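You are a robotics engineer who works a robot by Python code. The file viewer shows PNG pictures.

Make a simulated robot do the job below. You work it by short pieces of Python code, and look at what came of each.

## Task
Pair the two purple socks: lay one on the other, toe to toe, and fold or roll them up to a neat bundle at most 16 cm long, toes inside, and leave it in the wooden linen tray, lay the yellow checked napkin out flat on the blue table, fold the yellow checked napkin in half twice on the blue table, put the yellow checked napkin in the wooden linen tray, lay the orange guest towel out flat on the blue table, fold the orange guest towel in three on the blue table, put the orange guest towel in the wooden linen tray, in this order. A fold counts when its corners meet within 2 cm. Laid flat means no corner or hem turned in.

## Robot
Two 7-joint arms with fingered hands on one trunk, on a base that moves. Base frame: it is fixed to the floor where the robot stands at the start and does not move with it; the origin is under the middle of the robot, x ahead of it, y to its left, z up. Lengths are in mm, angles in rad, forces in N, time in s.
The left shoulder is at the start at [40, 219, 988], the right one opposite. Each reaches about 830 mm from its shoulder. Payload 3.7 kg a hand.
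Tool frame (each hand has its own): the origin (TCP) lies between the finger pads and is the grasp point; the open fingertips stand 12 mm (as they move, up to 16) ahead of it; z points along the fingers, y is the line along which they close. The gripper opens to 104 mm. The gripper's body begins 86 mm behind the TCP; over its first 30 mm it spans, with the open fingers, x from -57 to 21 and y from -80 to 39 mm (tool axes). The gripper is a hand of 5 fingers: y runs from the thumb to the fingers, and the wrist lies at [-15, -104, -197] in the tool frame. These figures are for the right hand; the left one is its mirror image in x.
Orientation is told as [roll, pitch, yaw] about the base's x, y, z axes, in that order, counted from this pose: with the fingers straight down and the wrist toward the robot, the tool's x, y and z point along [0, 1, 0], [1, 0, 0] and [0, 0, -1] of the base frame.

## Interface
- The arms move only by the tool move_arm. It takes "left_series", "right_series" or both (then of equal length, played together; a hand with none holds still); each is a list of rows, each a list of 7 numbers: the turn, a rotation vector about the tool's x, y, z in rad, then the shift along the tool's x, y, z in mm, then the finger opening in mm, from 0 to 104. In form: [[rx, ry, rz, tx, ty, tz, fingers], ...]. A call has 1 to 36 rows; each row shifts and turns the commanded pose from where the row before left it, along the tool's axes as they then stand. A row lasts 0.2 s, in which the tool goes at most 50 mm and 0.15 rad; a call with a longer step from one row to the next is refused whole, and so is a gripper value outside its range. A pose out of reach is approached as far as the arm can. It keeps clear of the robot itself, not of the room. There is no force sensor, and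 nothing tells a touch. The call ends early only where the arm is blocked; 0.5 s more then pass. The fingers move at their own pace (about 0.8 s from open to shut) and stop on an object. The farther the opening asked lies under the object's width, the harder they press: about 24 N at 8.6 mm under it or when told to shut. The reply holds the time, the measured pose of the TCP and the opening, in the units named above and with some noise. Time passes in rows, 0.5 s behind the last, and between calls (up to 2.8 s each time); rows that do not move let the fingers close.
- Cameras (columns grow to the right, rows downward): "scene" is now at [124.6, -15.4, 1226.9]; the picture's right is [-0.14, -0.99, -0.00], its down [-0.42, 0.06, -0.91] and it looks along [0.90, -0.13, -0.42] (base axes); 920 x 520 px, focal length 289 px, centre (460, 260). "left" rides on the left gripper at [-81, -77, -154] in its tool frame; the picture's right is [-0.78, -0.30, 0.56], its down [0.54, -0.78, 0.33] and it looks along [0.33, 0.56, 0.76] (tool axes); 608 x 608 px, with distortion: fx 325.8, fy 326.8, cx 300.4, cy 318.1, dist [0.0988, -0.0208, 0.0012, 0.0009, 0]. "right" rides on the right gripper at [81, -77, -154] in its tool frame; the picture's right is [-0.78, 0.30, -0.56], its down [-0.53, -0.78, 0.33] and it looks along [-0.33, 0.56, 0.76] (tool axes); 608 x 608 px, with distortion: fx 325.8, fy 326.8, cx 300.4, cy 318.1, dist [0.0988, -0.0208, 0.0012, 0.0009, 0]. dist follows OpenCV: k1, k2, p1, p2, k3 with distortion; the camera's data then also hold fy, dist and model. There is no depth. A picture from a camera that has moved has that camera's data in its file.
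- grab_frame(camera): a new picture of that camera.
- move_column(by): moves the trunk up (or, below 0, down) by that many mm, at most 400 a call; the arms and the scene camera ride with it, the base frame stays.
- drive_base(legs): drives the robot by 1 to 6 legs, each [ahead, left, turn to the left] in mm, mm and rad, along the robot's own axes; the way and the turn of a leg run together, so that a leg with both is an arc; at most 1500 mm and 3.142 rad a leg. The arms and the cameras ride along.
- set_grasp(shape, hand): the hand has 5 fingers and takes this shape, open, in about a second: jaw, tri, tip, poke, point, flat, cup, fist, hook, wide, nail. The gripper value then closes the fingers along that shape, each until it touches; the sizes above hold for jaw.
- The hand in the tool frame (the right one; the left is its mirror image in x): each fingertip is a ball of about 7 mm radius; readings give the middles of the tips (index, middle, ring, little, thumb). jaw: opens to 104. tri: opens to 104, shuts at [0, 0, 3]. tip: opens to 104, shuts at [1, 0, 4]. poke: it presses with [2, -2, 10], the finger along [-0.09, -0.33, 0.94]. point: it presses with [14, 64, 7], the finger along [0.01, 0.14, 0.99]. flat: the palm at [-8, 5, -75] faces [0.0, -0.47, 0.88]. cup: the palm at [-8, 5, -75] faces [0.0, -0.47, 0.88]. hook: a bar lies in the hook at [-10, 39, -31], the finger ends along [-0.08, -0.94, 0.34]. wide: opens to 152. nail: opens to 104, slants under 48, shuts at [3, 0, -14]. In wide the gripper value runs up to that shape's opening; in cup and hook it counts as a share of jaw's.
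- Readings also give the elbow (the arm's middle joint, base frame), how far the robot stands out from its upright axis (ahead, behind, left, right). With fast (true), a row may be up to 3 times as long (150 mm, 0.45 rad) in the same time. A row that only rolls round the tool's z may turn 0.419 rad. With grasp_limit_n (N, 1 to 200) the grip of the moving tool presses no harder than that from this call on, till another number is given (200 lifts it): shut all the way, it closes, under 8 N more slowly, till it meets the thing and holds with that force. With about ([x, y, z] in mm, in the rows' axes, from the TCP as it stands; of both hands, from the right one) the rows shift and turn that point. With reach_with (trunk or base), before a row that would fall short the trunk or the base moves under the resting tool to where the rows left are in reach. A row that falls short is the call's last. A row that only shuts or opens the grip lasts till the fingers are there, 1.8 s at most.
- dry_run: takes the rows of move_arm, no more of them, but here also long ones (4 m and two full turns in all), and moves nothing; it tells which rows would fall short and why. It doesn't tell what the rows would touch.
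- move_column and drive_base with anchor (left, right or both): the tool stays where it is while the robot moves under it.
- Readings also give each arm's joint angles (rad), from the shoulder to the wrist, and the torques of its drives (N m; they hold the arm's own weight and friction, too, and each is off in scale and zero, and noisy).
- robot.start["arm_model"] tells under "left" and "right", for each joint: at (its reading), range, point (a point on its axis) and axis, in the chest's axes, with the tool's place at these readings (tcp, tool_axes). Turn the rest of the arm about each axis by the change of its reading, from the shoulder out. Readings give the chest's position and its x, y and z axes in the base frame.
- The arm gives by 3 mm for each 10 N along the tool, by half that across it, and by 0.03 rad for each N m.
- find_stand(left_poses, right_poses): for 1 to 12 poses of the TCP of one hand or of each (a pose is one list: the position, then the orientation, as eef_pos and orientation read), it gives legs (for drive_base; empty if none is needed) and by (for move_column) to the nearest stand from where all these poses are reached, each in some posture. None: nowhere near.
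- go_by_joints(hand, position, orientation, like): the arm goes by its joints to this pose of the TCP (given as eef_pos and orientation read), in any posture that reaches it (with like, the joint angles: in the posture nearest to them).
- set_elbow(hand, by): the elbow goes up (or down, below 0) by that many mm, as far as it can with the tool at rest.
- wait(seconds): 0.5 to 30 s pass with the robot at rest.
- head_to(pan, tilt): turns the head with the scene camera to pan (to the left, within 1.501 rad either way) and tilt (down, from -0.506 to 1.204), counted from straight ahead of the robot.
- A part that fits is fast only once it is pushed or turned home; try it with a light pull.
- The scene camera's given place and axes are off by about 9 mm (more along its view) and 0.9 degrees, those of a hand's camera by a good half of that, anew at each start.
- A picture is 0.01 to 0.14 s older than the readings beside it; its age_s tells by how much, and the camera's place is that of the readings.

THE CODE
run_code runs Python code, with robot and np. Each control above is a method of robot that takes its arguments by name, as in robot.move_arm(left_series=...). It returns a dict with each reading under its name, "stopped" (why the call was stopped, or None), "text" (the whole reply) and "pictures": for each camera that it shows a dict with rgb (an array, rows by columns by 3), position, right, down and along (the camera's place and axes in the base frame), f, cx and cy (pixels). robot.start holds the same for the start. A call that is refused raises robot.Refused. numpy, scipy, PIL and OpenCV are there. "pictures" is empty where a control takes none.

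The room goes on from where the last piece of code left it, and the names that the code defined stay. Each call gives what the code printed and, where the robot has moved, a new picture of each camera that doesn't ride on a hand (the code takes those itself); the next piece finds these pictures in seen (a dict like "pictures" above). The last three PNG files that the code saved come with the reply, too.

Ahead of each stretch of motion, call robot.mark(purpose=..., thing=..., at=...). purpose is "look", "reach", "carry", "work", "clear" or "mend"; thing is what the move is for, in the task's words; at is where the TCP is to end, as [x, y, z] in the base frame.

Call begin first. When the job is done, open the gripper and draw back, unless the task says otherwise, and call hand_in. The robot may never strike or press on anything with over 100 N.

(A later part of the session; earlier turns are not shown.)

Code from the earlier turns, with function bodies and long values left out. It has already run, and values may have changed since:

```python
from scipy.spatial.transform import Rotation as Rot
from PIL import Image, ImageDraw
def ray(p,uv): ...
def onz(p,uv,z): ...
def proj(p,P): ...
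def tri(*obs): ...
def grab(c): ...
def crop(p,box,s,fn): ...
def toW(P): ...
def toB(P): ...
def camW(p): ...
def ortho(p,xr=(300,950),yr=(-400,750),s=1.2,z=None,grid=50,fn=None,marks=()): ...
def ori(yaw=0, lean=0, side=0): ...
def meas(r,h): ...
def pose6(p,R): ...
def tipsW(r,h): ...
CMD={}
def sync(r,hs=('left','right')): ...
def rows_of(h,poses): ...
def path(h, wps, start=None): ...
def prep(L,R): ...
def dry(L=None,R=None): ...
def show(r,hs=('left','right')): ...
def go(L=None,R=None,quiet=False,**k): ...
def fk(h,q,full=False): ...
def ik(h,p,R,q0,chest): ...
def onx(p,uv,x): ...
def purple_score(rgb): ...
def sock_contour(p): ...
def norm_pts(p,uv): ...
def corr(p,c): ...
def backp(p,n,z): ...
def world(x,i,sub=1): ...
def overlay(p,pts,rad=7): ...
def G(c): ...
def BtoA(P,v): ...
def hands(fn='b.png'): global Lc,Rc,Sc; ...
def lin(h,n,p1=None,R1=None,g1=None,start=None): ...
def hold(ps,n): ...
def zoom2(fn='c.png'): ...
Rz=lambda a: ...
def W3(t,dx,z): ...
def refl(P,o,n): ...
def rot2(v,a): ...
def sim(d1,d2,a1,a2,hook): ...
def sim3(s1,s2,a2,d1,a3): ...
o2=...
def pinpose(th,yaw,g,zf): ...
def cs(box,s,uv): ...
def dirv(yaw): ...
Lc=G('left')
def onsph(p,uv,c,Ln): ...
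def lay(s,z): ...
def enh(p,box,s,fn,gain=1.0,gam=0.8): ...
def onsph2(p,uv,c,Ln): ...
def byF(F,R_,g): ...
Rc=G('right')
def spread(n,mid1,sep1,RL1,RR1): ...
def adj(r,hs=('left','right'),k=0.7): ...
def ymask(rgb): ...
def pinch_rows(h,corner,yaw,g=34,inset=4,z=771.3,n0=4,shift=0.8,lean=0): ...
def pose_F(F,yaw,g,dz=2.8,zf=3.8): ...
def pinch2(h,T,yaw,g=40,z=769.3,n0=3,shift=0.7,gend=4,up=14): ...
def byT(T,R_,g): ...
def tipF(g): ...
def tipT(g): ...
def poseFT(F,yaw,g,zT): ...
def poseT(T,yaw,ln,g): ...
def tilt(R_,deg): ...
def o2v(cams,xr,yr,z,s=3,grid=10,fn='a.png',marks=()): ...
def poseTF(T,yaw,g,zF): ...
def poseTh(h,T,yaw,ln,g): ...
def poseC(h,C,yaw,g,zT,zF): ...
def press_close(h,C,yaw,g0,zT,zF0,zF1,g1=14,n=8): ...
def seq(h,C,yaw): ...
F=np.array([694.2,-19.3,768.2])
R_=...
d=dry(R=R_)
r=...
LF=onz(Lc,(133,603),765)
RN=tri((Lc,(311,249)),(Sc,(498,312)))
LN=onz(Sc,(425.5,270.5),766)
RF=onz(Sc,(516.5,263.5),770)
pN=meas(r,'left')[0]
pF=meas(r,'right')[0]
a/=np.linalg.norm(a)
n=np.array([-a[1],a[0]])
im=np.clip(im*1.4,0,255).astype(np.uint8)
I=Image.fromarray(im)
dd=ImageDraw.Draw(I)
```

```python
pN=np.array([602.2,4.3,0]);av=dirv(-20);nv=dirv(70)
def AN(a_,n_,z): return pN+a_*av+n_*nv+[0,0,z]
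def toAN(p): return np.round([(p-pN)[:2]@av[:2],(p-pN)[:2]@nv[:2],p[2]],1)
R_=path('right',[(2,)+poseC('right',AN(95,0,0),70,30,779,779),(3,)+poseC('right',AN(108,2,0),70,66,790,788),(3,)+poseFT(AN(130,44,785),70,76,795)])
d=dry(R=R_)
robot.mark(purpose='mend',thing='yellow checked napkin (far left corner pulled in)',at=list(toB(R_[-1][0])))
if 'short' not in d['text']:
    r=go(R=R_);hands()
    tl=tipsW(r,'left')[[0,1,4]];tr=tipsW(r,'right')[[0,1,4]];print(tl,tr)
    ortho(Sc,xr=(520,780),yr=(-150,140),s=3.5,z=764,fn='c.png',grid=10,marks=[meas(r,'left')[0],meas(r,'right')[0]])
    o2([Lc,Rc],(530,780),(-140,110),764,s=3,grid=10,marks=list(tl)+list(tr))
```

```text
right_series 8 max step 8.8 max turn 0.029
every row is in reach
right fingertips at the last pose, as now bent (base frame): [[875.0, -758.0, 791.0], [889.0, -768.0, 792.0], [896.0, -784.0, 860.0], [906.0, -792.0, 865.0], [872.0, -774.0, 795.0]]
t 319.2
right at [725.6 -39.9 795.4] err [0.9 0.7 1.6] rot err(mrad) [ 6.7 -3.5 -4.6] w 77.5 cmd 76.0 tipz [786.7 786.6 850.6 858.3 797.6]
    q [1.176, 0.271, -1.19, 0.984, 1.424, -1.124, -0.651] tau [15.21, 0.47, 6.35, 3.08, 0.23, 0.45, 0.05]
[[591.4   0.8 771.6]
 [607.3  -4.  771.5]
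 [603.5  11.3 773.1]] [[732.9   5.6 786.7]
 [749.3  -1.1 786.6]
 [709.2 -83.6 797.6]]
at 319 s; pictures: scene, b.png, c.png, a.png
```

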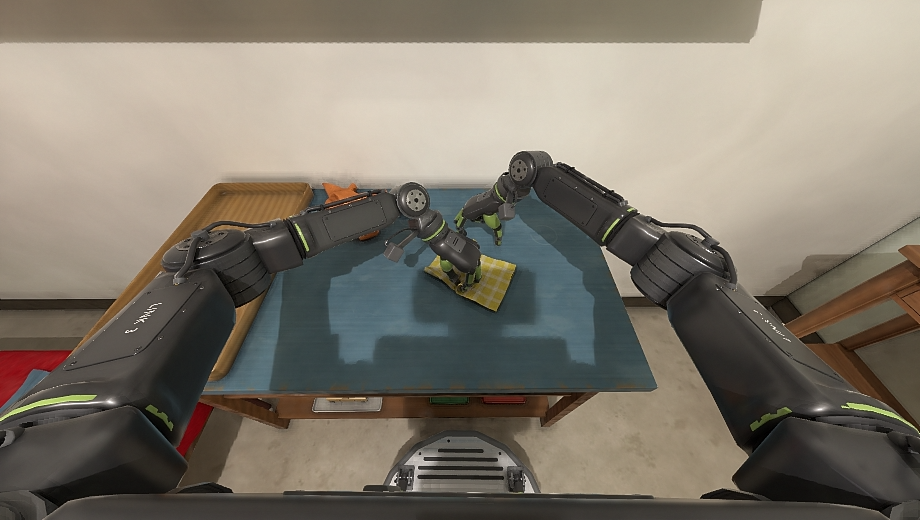

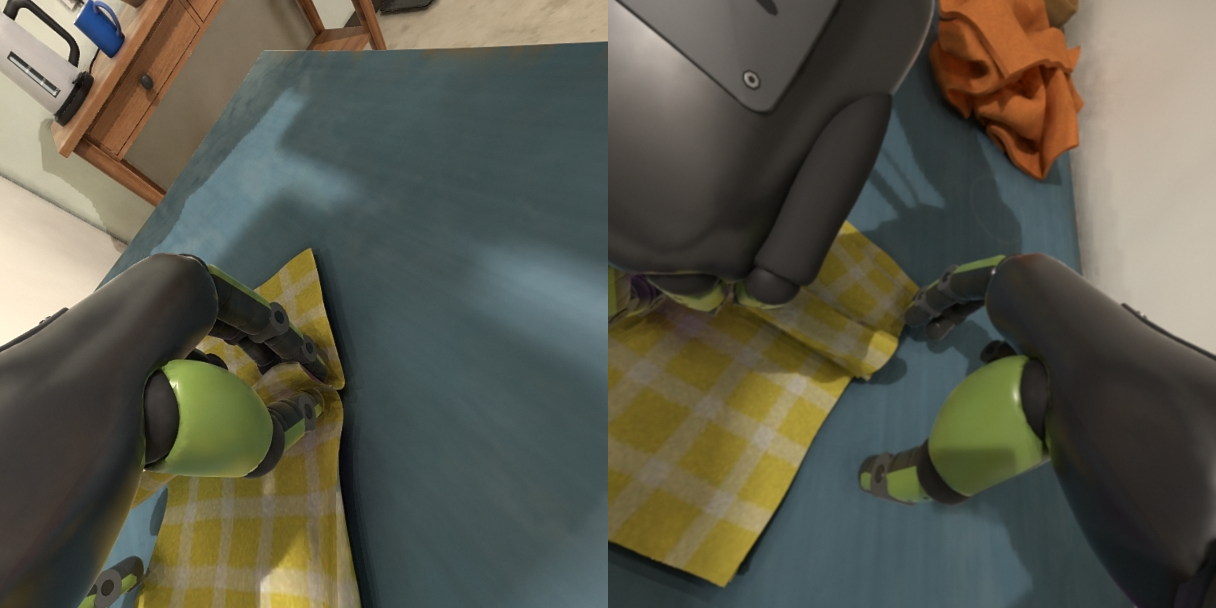

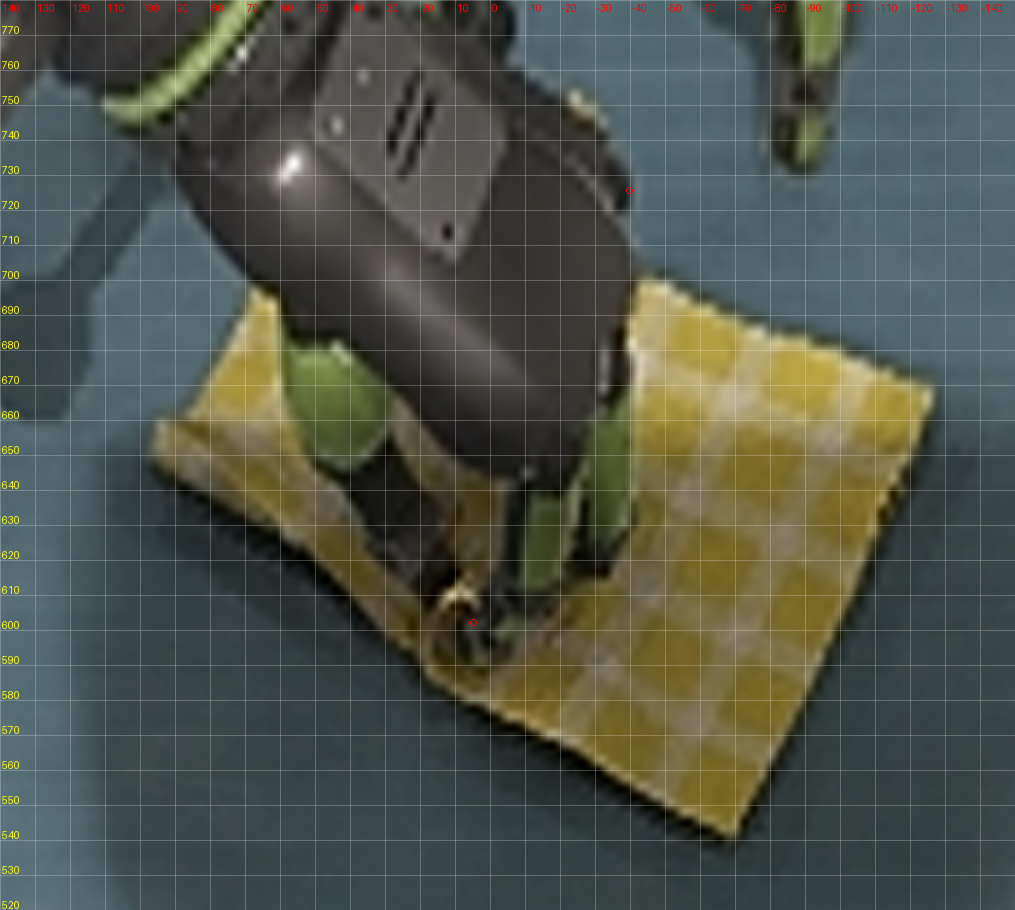

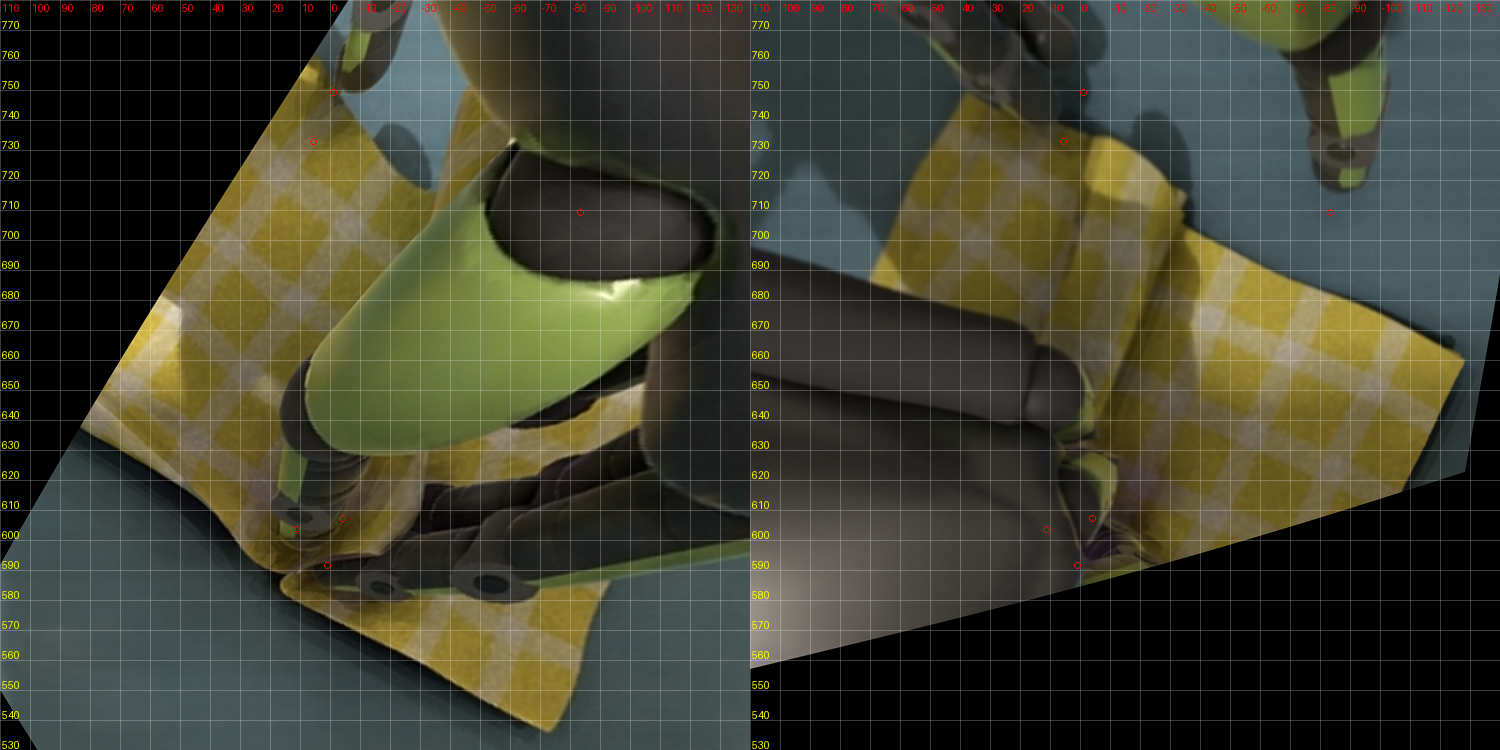

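```python
enh(Rc,(170,200,350,400),6,'a.png',gain=1.7)
enh(Lc,(80,460,240,608),6,'c.png',gain=1.5)
```

```text
at 319 s; pictures: a.png, c.png
```

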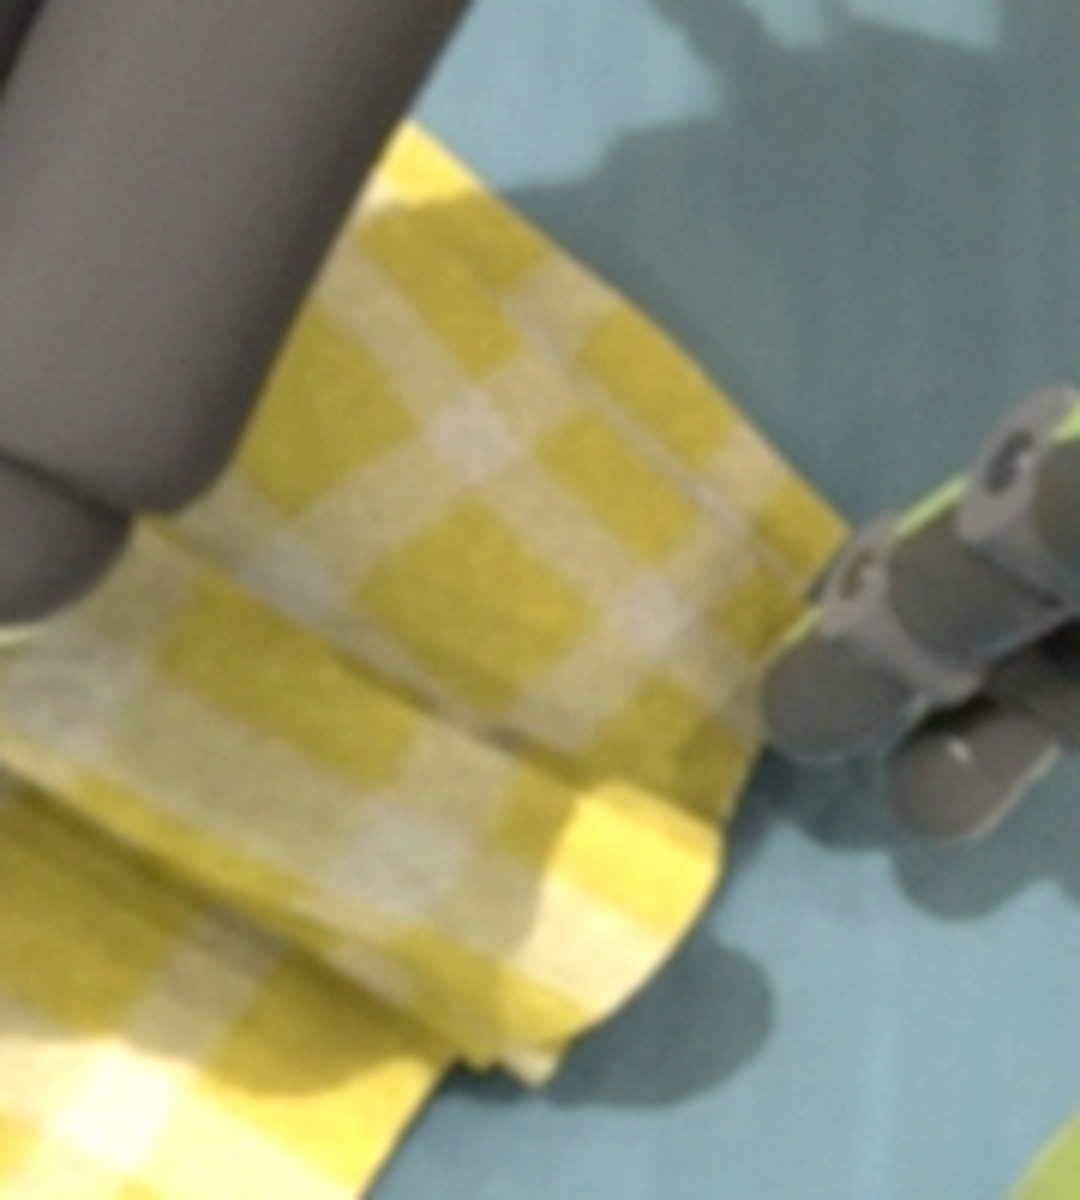

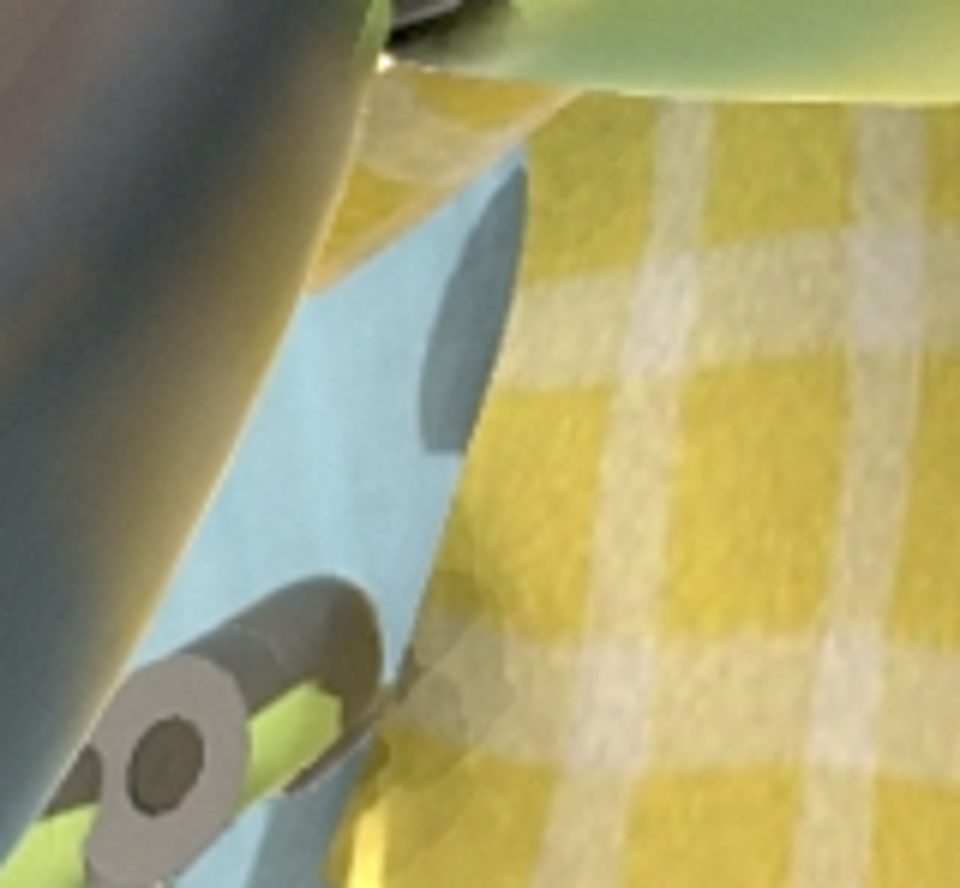

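```python
adj(r,('right',))
print([toAN(t) for t in tr])
def arcF(th,R0=131,z=767.6): 
    return AN(R0*np.cos(np.radians(th))+8.5,R0*np.sin(np.radians(th)),z)
R_=[poseFT(arcF(20.3,z=z),70,78,z+12) for z in (780,774,770,767.6,767.6)]
for th,g in [(22,82),(23.8,86),(25.6,90),(27.4,94),(29.2,98)]: R_.append(poseFT(arcF(th),70,g,783))
d=dry(R=R_)
if 'short' not in d['text']:
    r=go(R=R_);hands()
    tl=tipsW(r,'left')[[0,1,4]];tr=tipsW(r,'right')[[0,1,4]];print([toAN(t) for t in tr])
    enh(Rc,(140,170,350,420),5,'c.png',gain=1.7)
    o2([Lc,Rc],(530,780),(-140,110),764,s=3,grid=10,marks=list(tl)+list(tr))
```

```text
[array([122.4,  45.9, 786.7]), array([140.1,  45.2, 786.6]), array([130.6, -46. , 797.6])]
right_series 10 max step 6.0 max turn 0.030
every row is in reach
right fingertips at the last pose, as now bent (base frame): [[896.0, -719.0, 769.0], [910.0, -730.0, 769.0], [895.0, -774.0, 834.0], [904.0, -782.0, 841.0], [846.0, -795.0, 782.0]]
t 321.6
right at [721.7 -29.  779.7] err [0.5 0.4 0.6] rot err(mrad) [ 1.7 -3.8  0.7] w 96.3 cmd 98 tipz [768.6 767.7 835.  842.7 785.1]
    q [1.164, 0.229, -1.21, 0.951, 1.388, -1.117, -0.637] tau [13.56, -0.04, 5.28, 3.0, 0.22, 0.26, 0.13]
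[array([114.4,  64.9, 768.6]), array([132.6,  67.1, 767.7]), array([123.3, -46.6, 785.1])]
at 322 s; pictures: scene, b.png, c.png, a.png
```

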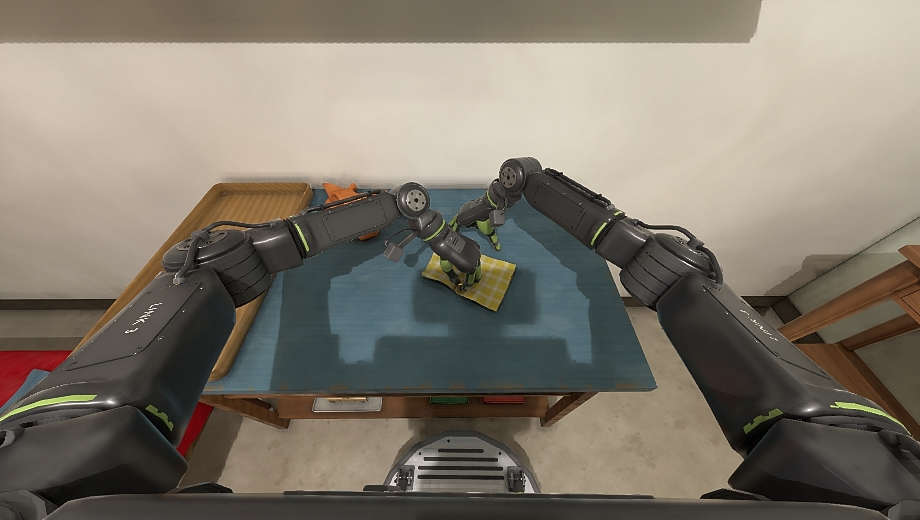

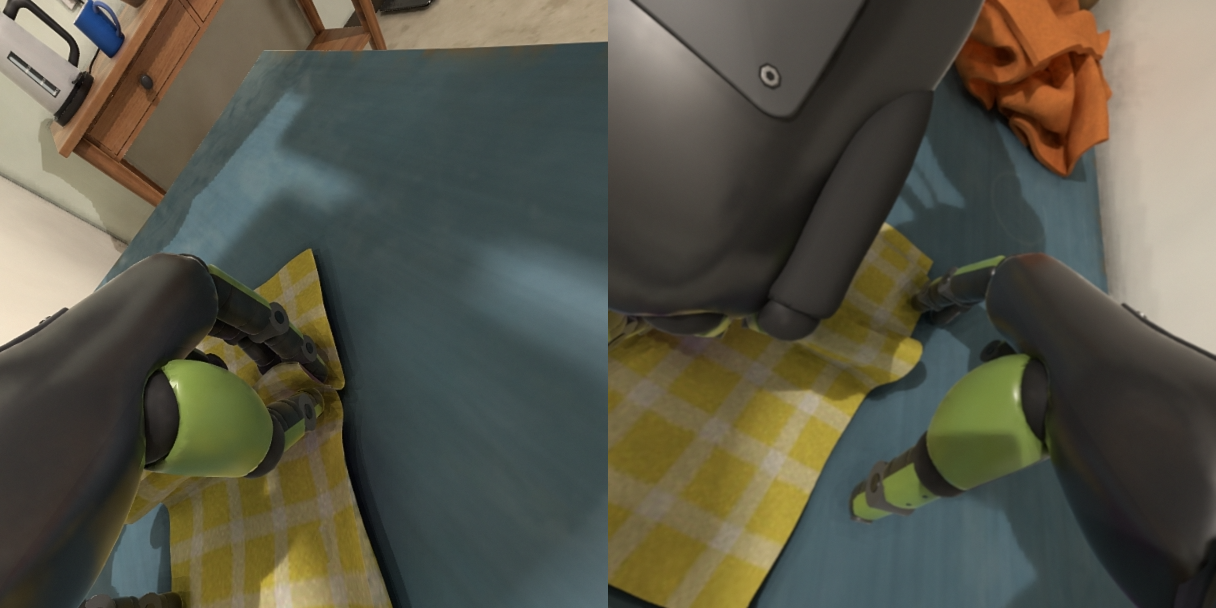

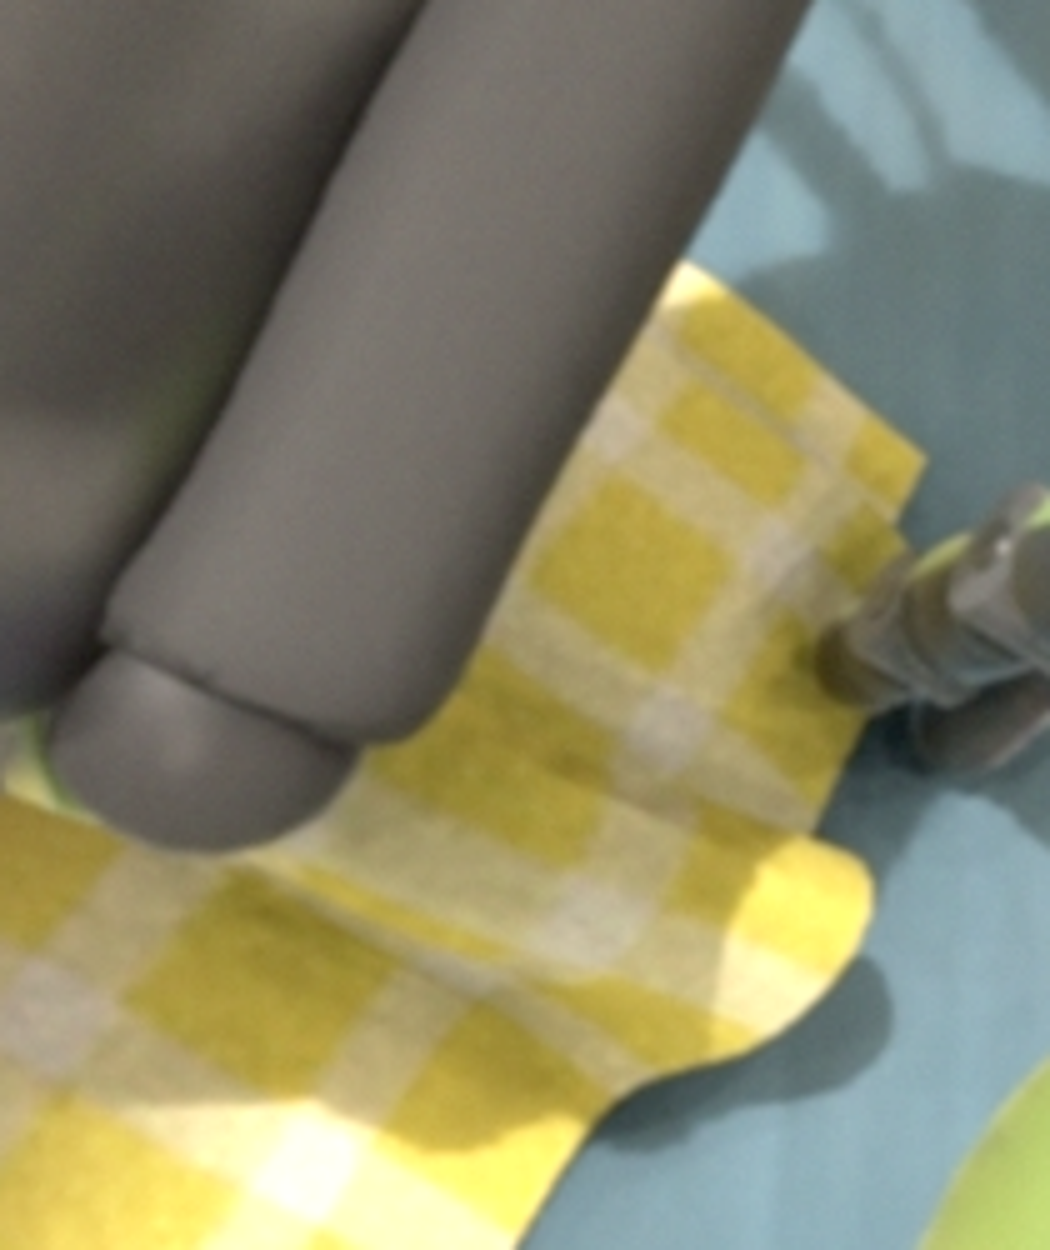

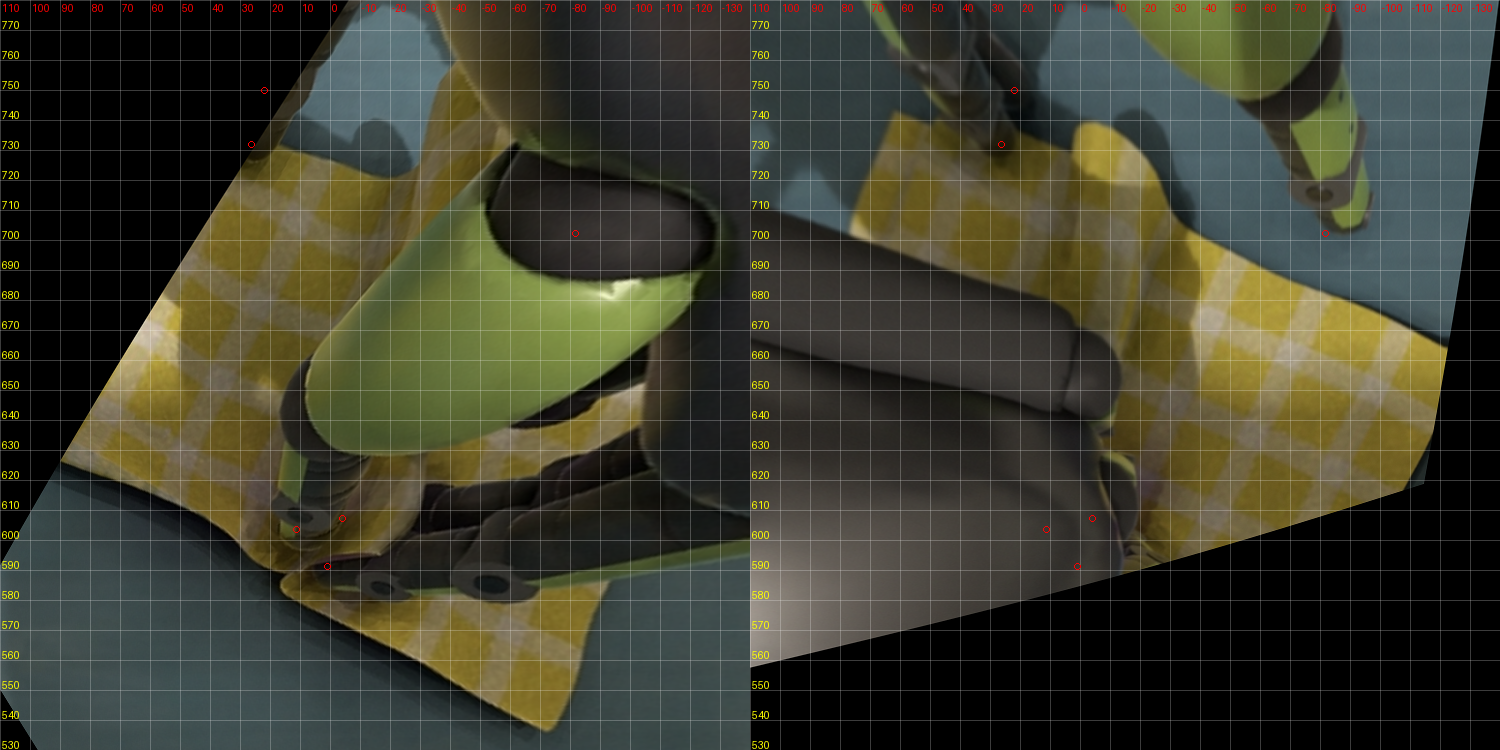

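```python
adj(r,('right',),k=0.4)
def poseTwo(h,T,F):
    T=np.array(T,float);F=np.array(F,float);d_=F-T;g=np.linalg.norm(d_)-14
    yaw=np.degrees(np.arctan2(d_[1],d_[0]));return poseC(h,(T+F)/2,yaw,max(g,0),T[2],F[2])
R_=path('right',[(2,)+poseTwo('right',AN(122,-45,786),AN(122,64,782)),(4,)+poseTwo('right',AN(100,-26,780),AN(100,40,792)),(2,)+poseTwo('right',AN(95,-18,773),AN(95,30,791))])
for s in np.linspace(0,1,8)[1:]:
    R_.append(poseTwo('right',AN(95,-18+s*14,773+s*1.5),AN(95,30-s*17,791-s*11)))
q=R_[-1];R_+=[(q[0],q[1],0)]*3
d=dry(R=R_);print([round(p[2],1) for p in R_])
robot.mark(purpose='reach',thing='yellow checked napkin (ridge, far end)',at=list(toB(R_[-1][0])))
if 'short' not in d['text']:
    r=go(R=R_,grasp_limit_n=14);hands()
    tl=tipsW(r,'left')[[0,1,4]];tr=tipsW(r,'right')[[0,1,4]];print([toAN(t) for t in tr])
    ortho(Sc,xr=(520,780),yr=(-150,140),s=3.5,z=764,fn='c.png',grid=10,marks=[meas(r,'left')[0],meas(r,'right')[0]])
    o2([Lc,Rc],(530,780),(-140,110),764,s=3,grid=10,marks=list(tl)+list(tr))
```

```text
right_series 18 max step 7.2 max turn 0.097
every row is in reach
right fingertips at the last pose, as now bent (base frame): [[877.0, -698.0, 795.0], [892.0, -708.0, 795.0], [854.0, -780.0, 831.0], [861.0, -790.0, 837.0], [816.0, -787.0, 761.0]]
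[np.float64(96.5), np.float64(95.1), np.float64(84.6), np.float64(74.1), np.float64(63.6), np.float64(53.1), np.float64(45.2), np.float64(37.3), np.float64(32.5), np.float64(27.7), np.float64(22.9), np.float64(18.2), np.float64(13.4), np.float64(8.6), np.float64(3.9), 0, 0, 0]
t 326.5
right at [692.8 -27.2 779.9] err [-0.3 -1.9 -1. ] rot err(mrad) [ 1.9 -2.7  0.6] w 5.6 cmd 0 tipz [780.2 779.5 838.7 844.5 775.6]
    q [0.876, 0.461, -1.002, 1.274, 1.607, -0.812, -0.869] tau [12.99, 1.24, 6.91, 2.97, 0.49, 0.52, 0.01]
[array([ 86.7,  10.9, 780.2]), array([104.8,   9.9, 779.5]), array([ 94.6,  -4.8, 775.6])]
at 327 s; pictures: scene, b.png, c.png, a.png
```

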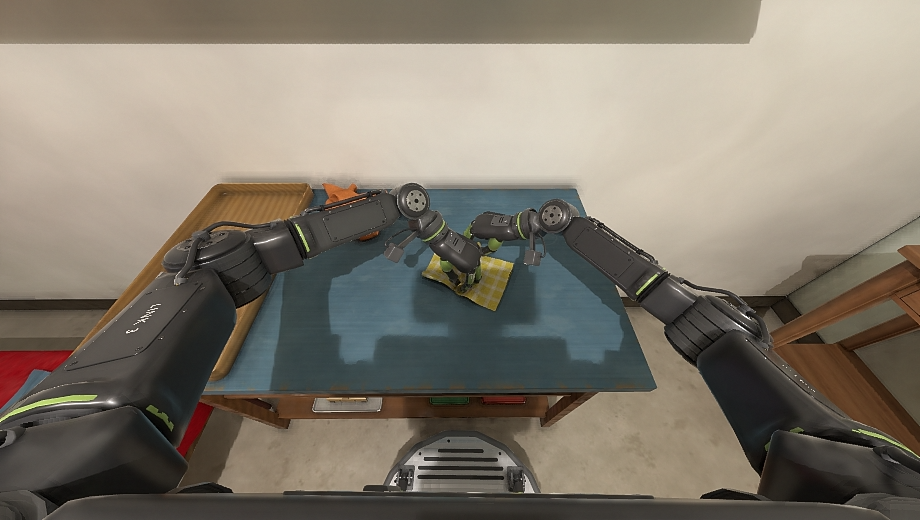

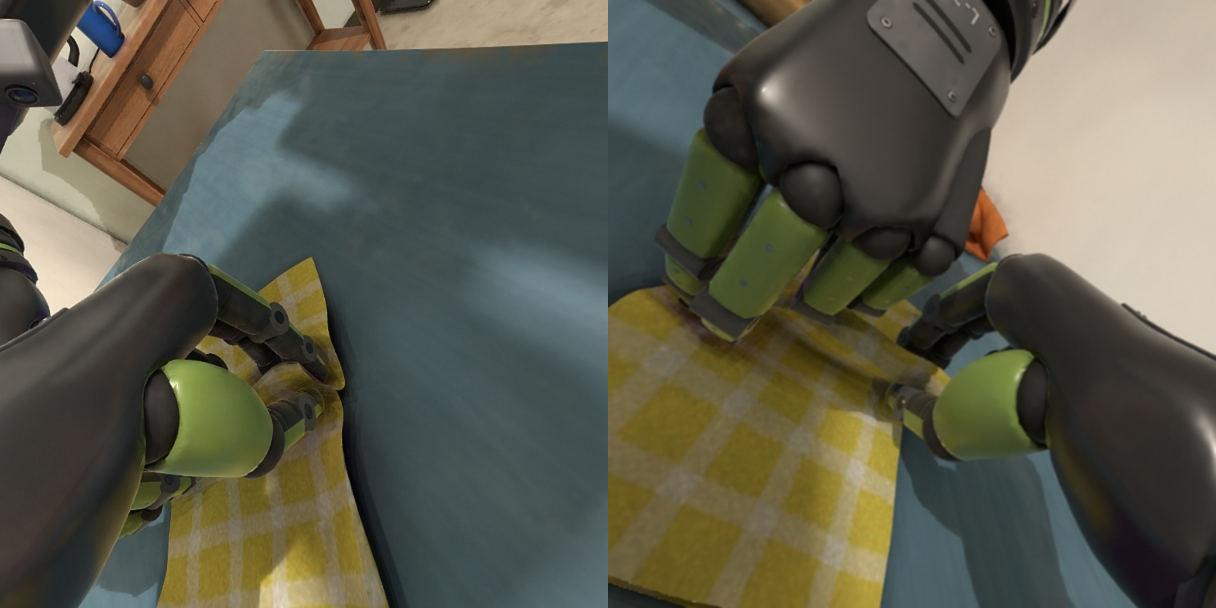

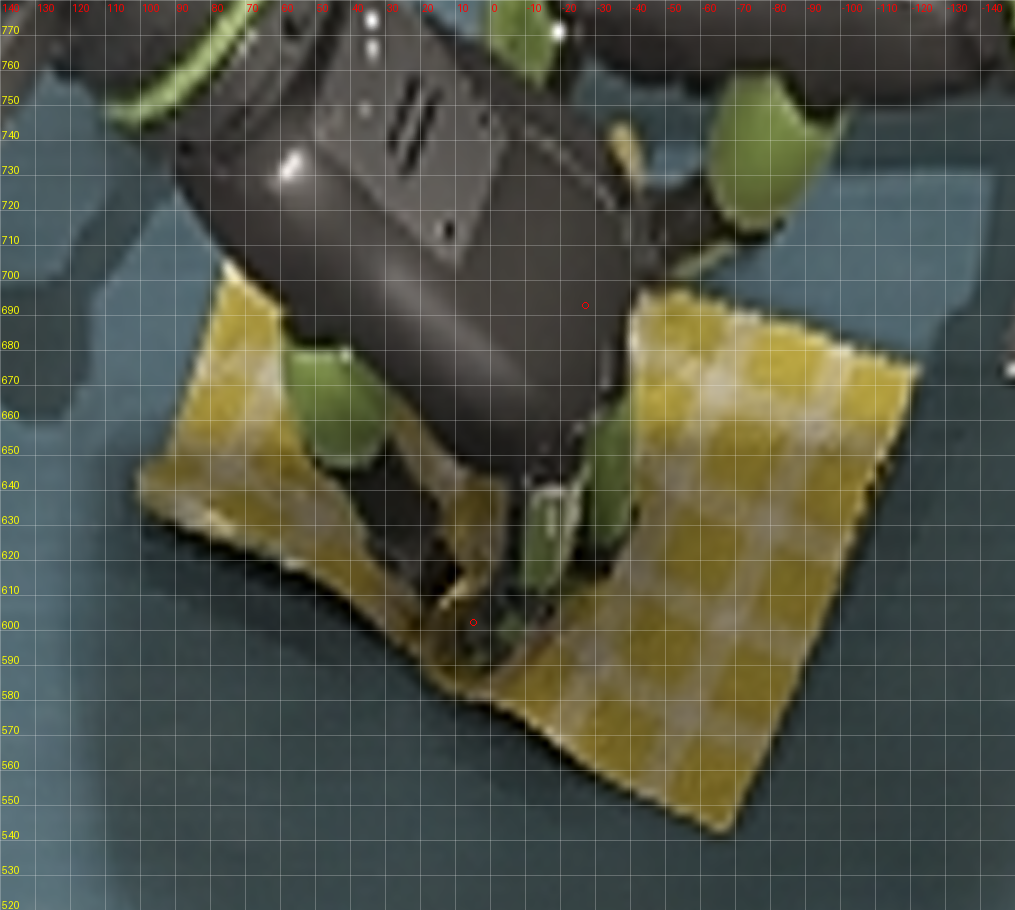

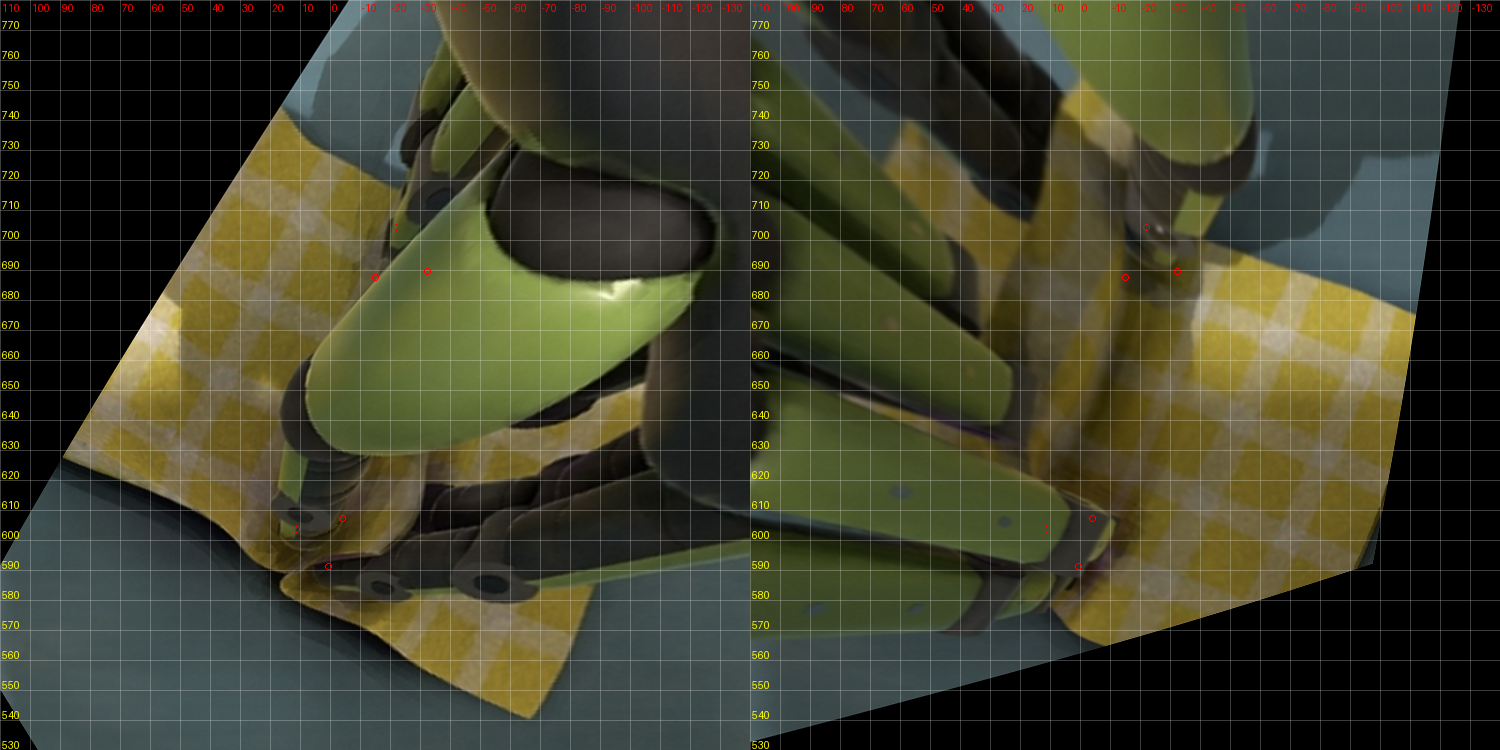

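```python
print(proj(Rc,[(740,56,764)]))
enh(Rc,(230,270,330,360),10,'a.png',gain=2.0)
im=ortho(Lc,xr=(570,780),yr=(-40,100),s=5,z=765,grid=0,fn=None)
im=np.clip(im*1.4,0,255).astype(np.uint8);I=Image.fromarray(im);dd=ImageDraw.Draw(I)
for k in range(0,120,20):
    dd.line([((100-p[1])*5,(780-p[0])*5) for p in (AN(-20,k,0),AN(160,k,0))],fill=(255,0,0))
I.save('c.png')
```

```text
[[313.8 313.6]]
at 327 s; pictures: a.png, c.png
```

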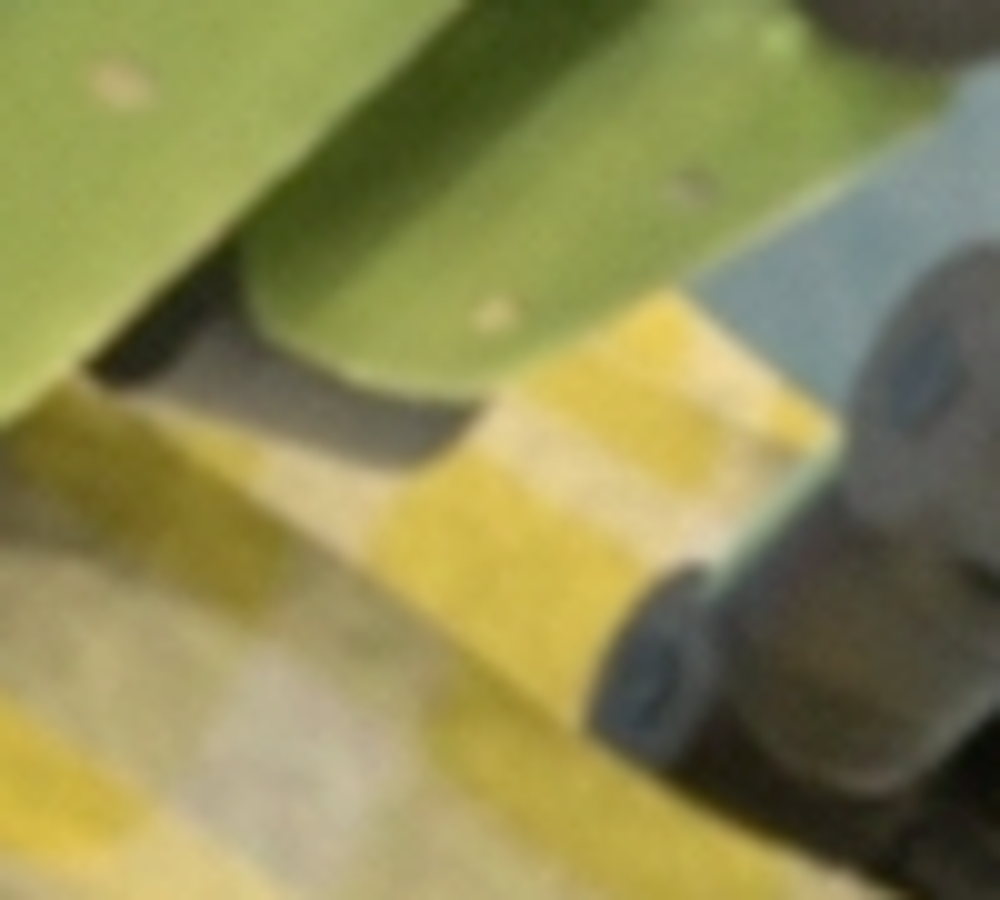

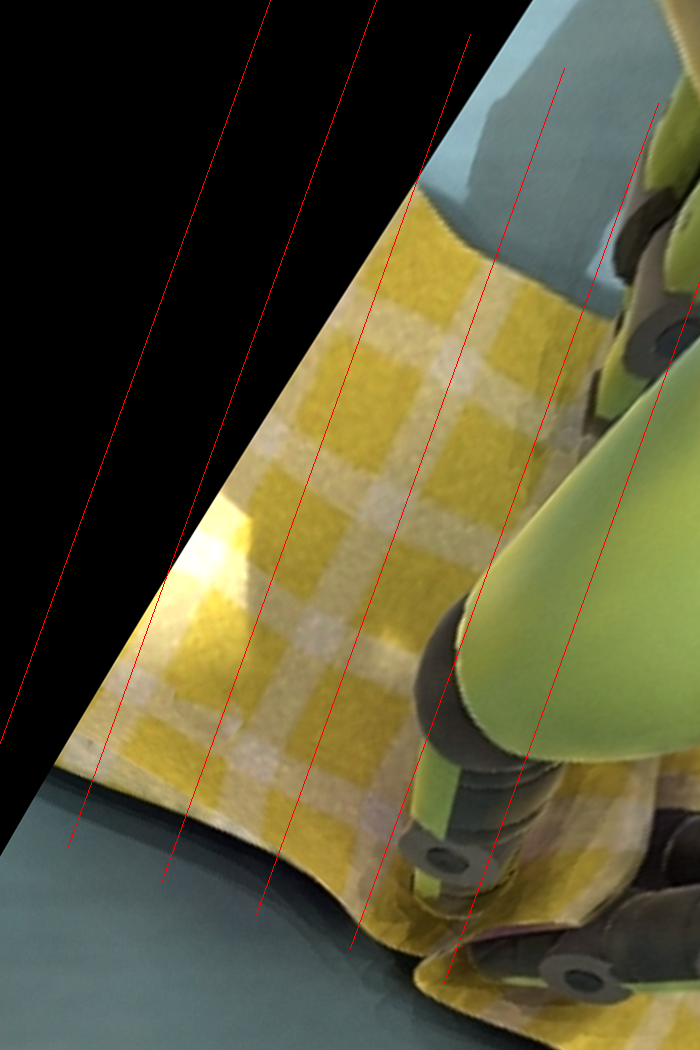

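```python
adj(r,k=0.5)
def rotA(R_,deg): return Rot.from_rotvec(av*np.radians(deg)).as_matrix()@R_   # deg>0: hand body tips toward -n (right)
pl,RL_,_=CMD['left'];pr,RR_,_=CMD['right']
print(toAN(pl),toAN(pr),rotA(np.eye(3),30)@[0,0,1]@nv)
L=path('left',[(3,AN(0,0,805),RL_,0),(6,AN(0,0,884),rotA(RL_,8),0)])
R_=path('right',[(3,AN(95,1.5,808),rotA(RR_,-3),0),(6,AN(95,0,885),rotA(RR_,-6),0)])
d=dry(L,R_)
robot.mark(purpose='work',thing='yellow checked napkin (second fold)',at=list(toB(R_[-1][0])))
if 'short' not in d['text']:
    r=go(L,R_);hands()
    Image.fromarray(Sc['rgb']).crop((380,190,560,330)).resize((1260,980),Image.BICUBIC).save('c.png')
```

```text
[ -0.7   0.9 774.9] [ 95.7   2.3 780.4] -0.5
left_series 9 max step 15.9 max turn 0.023
right_series 9 max step 15.5 max turn 0.017
every row is in reach
left fingertips at the last pose, as now bent (base frame): [[763.0, -687.0, 880.0], [777.0, -697.0, 880.0], [792.0, -705.0, 950.0], [802.0, -712.0, 955.0], [778.0, -681.0, 883.0]]
right fingertips at the last pose, as now bent (base frame): [[847.0, -734.0, 884.0], [860.0, -746.0, 884.0], [854.0, -778.0, 946.0], [863.0, -787.0, 952.0], [843.0, -751.0, 882.0]]
t 328.8
left at [602.    4.4 884.1] err [-0.2  0.1  0.1] rot err(mrad) [-3.9  0.1 -0.2] w 1.9 cmd 0.0 tipz [879.8 879.5 950.3 955.5 882.9]
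    q [1.44, 0.379, -1.482, 1.408, 1.89, -1.255, -0.972] tau [16.54, -0.05, 7.0, 0.29, 0.5, 0.22, 0.14]
right at [691.9 -26.7 884.9] err [ 0.4  1.5 -0.1] rot err(mrad) [ 1.4  3.6 -2.5] w 5.3 cmd 0.0 tipz [884.3 883.6 948.2 952.8 881.3]
    q [1.105, 0.506, -1.042, 1.428, 1.525, -1.002, -0.531] tau [13.86, 0.66, 7.27, 2.12, 0.45, 0.67, 0.04]
at 329 s; pictures: scene, b.png, c.png
```

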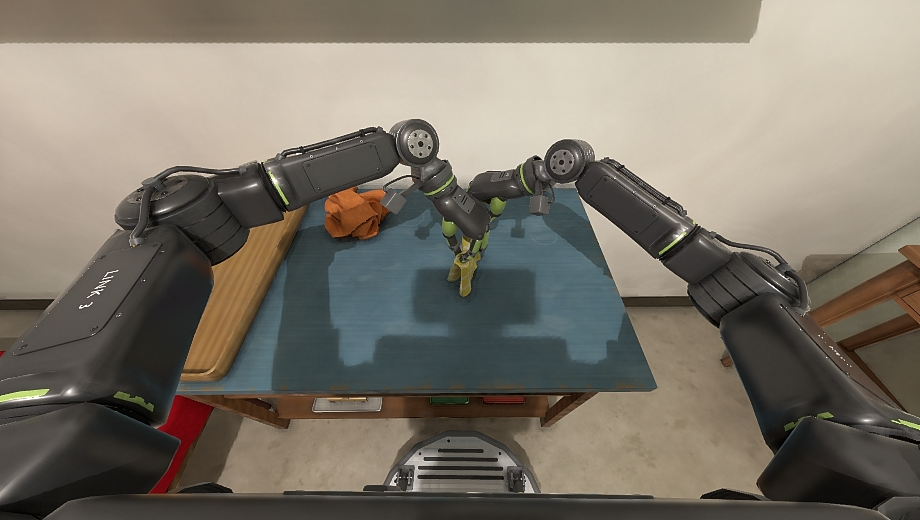

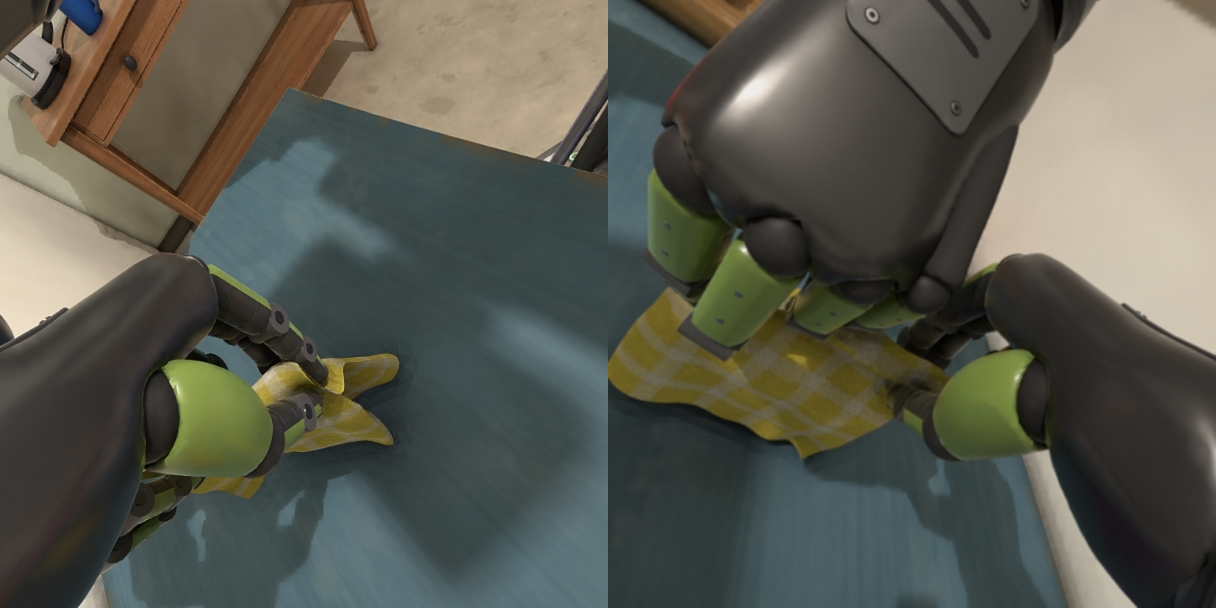

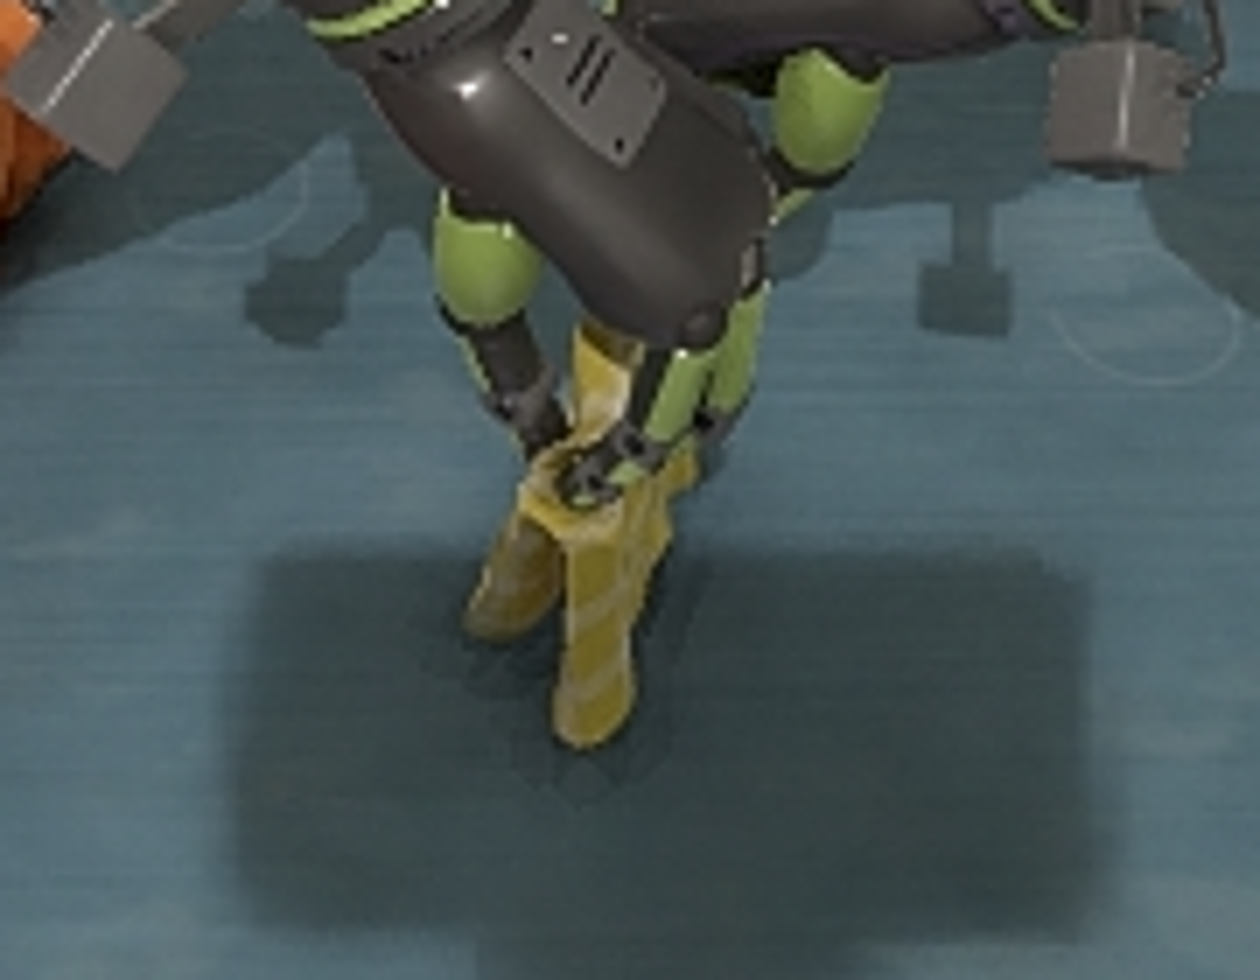

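```python
_,RL_,_=CMD['left'];_,RR_,_=CMD['right']
wp=[(4,-20,872,12,9),(3,-55,850,18,14),(3,-98,820,22,16),(3,-135,795,22,16),(3,-158,784,22,16)]
L=path('left',[(k,AN(0,n_,z),rotA(RL_,tl_),0) for k,n_,z,tl_,tr_ in wp])
R_=path('right',[(k,AN(95,n_,z+1),rotA(RR_,tr_),0) for k,n_,z,tl_,tr_ in wp])
d=dry(L,R_)
robot.mark(purpose='work',thing='yellow checked napkin (second fold)',at=list(toB(R_[-1][0])))
if 'short' not in d['text']:
    r=go(L,R_);hands()
    o2v([Lc,Rc,Sc],(500,740),(-260,60),766,s=2.0)
```

```text
left_series 16 max step 18.3 max turn 0.052
right_series 16 max step 18.3 max turn 0.039
every row is in reach
left fingertips at the last pose, as now bent (base frame): [[665.0, -807.0, 779.0], [678.0, -818.0, 779.0], [676.0, -847.0, 845.0], [685.0, -855.0, 850.0], [677.0, -804.0, 786.0]]
right fingertips at the last pose, as now bent (base frame): [[747.0, -857.0, 787.0], [760.0, -869.0, 787.0], [745.0, -913.0, 842.0], [753.0, -923.0, 845.0], [744.0, -873.0, 780.0]]
t 335.1
left at [ 548.2 -144.8  785.1] err [ 0.  -0.6  1.1] rot err(mrad) [-3.2 -0.9  1.2] w 1.9 cmd 0.0 tipz [779.  778.7 845.5 850.4 786.6]
    q [1.321, -0.229, -1.632, 1.063, 1.456, -1.311, -0.63] tau [14.37, -1.14, 5.76, 1.43, 0.08, 0.02, 0.13]
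right at [ 637.4 -176.8  785.5] err [-0.  -0.2  0.5] rot err(mrad) [-3.9  7.2 -0.5] w 5.3 cmd 0.0 tipz [787.5 785.8 841.6 845.3 781.6]
    q [0.559, 0.812, -0.689, 1.44, 2.012, -0.918, -1.293] tau [10.1, 5.15, 6.7, 3.14, 0.78, 0.15, 0.05]
at 335 s; pictures: scene, b.png, a.png
```

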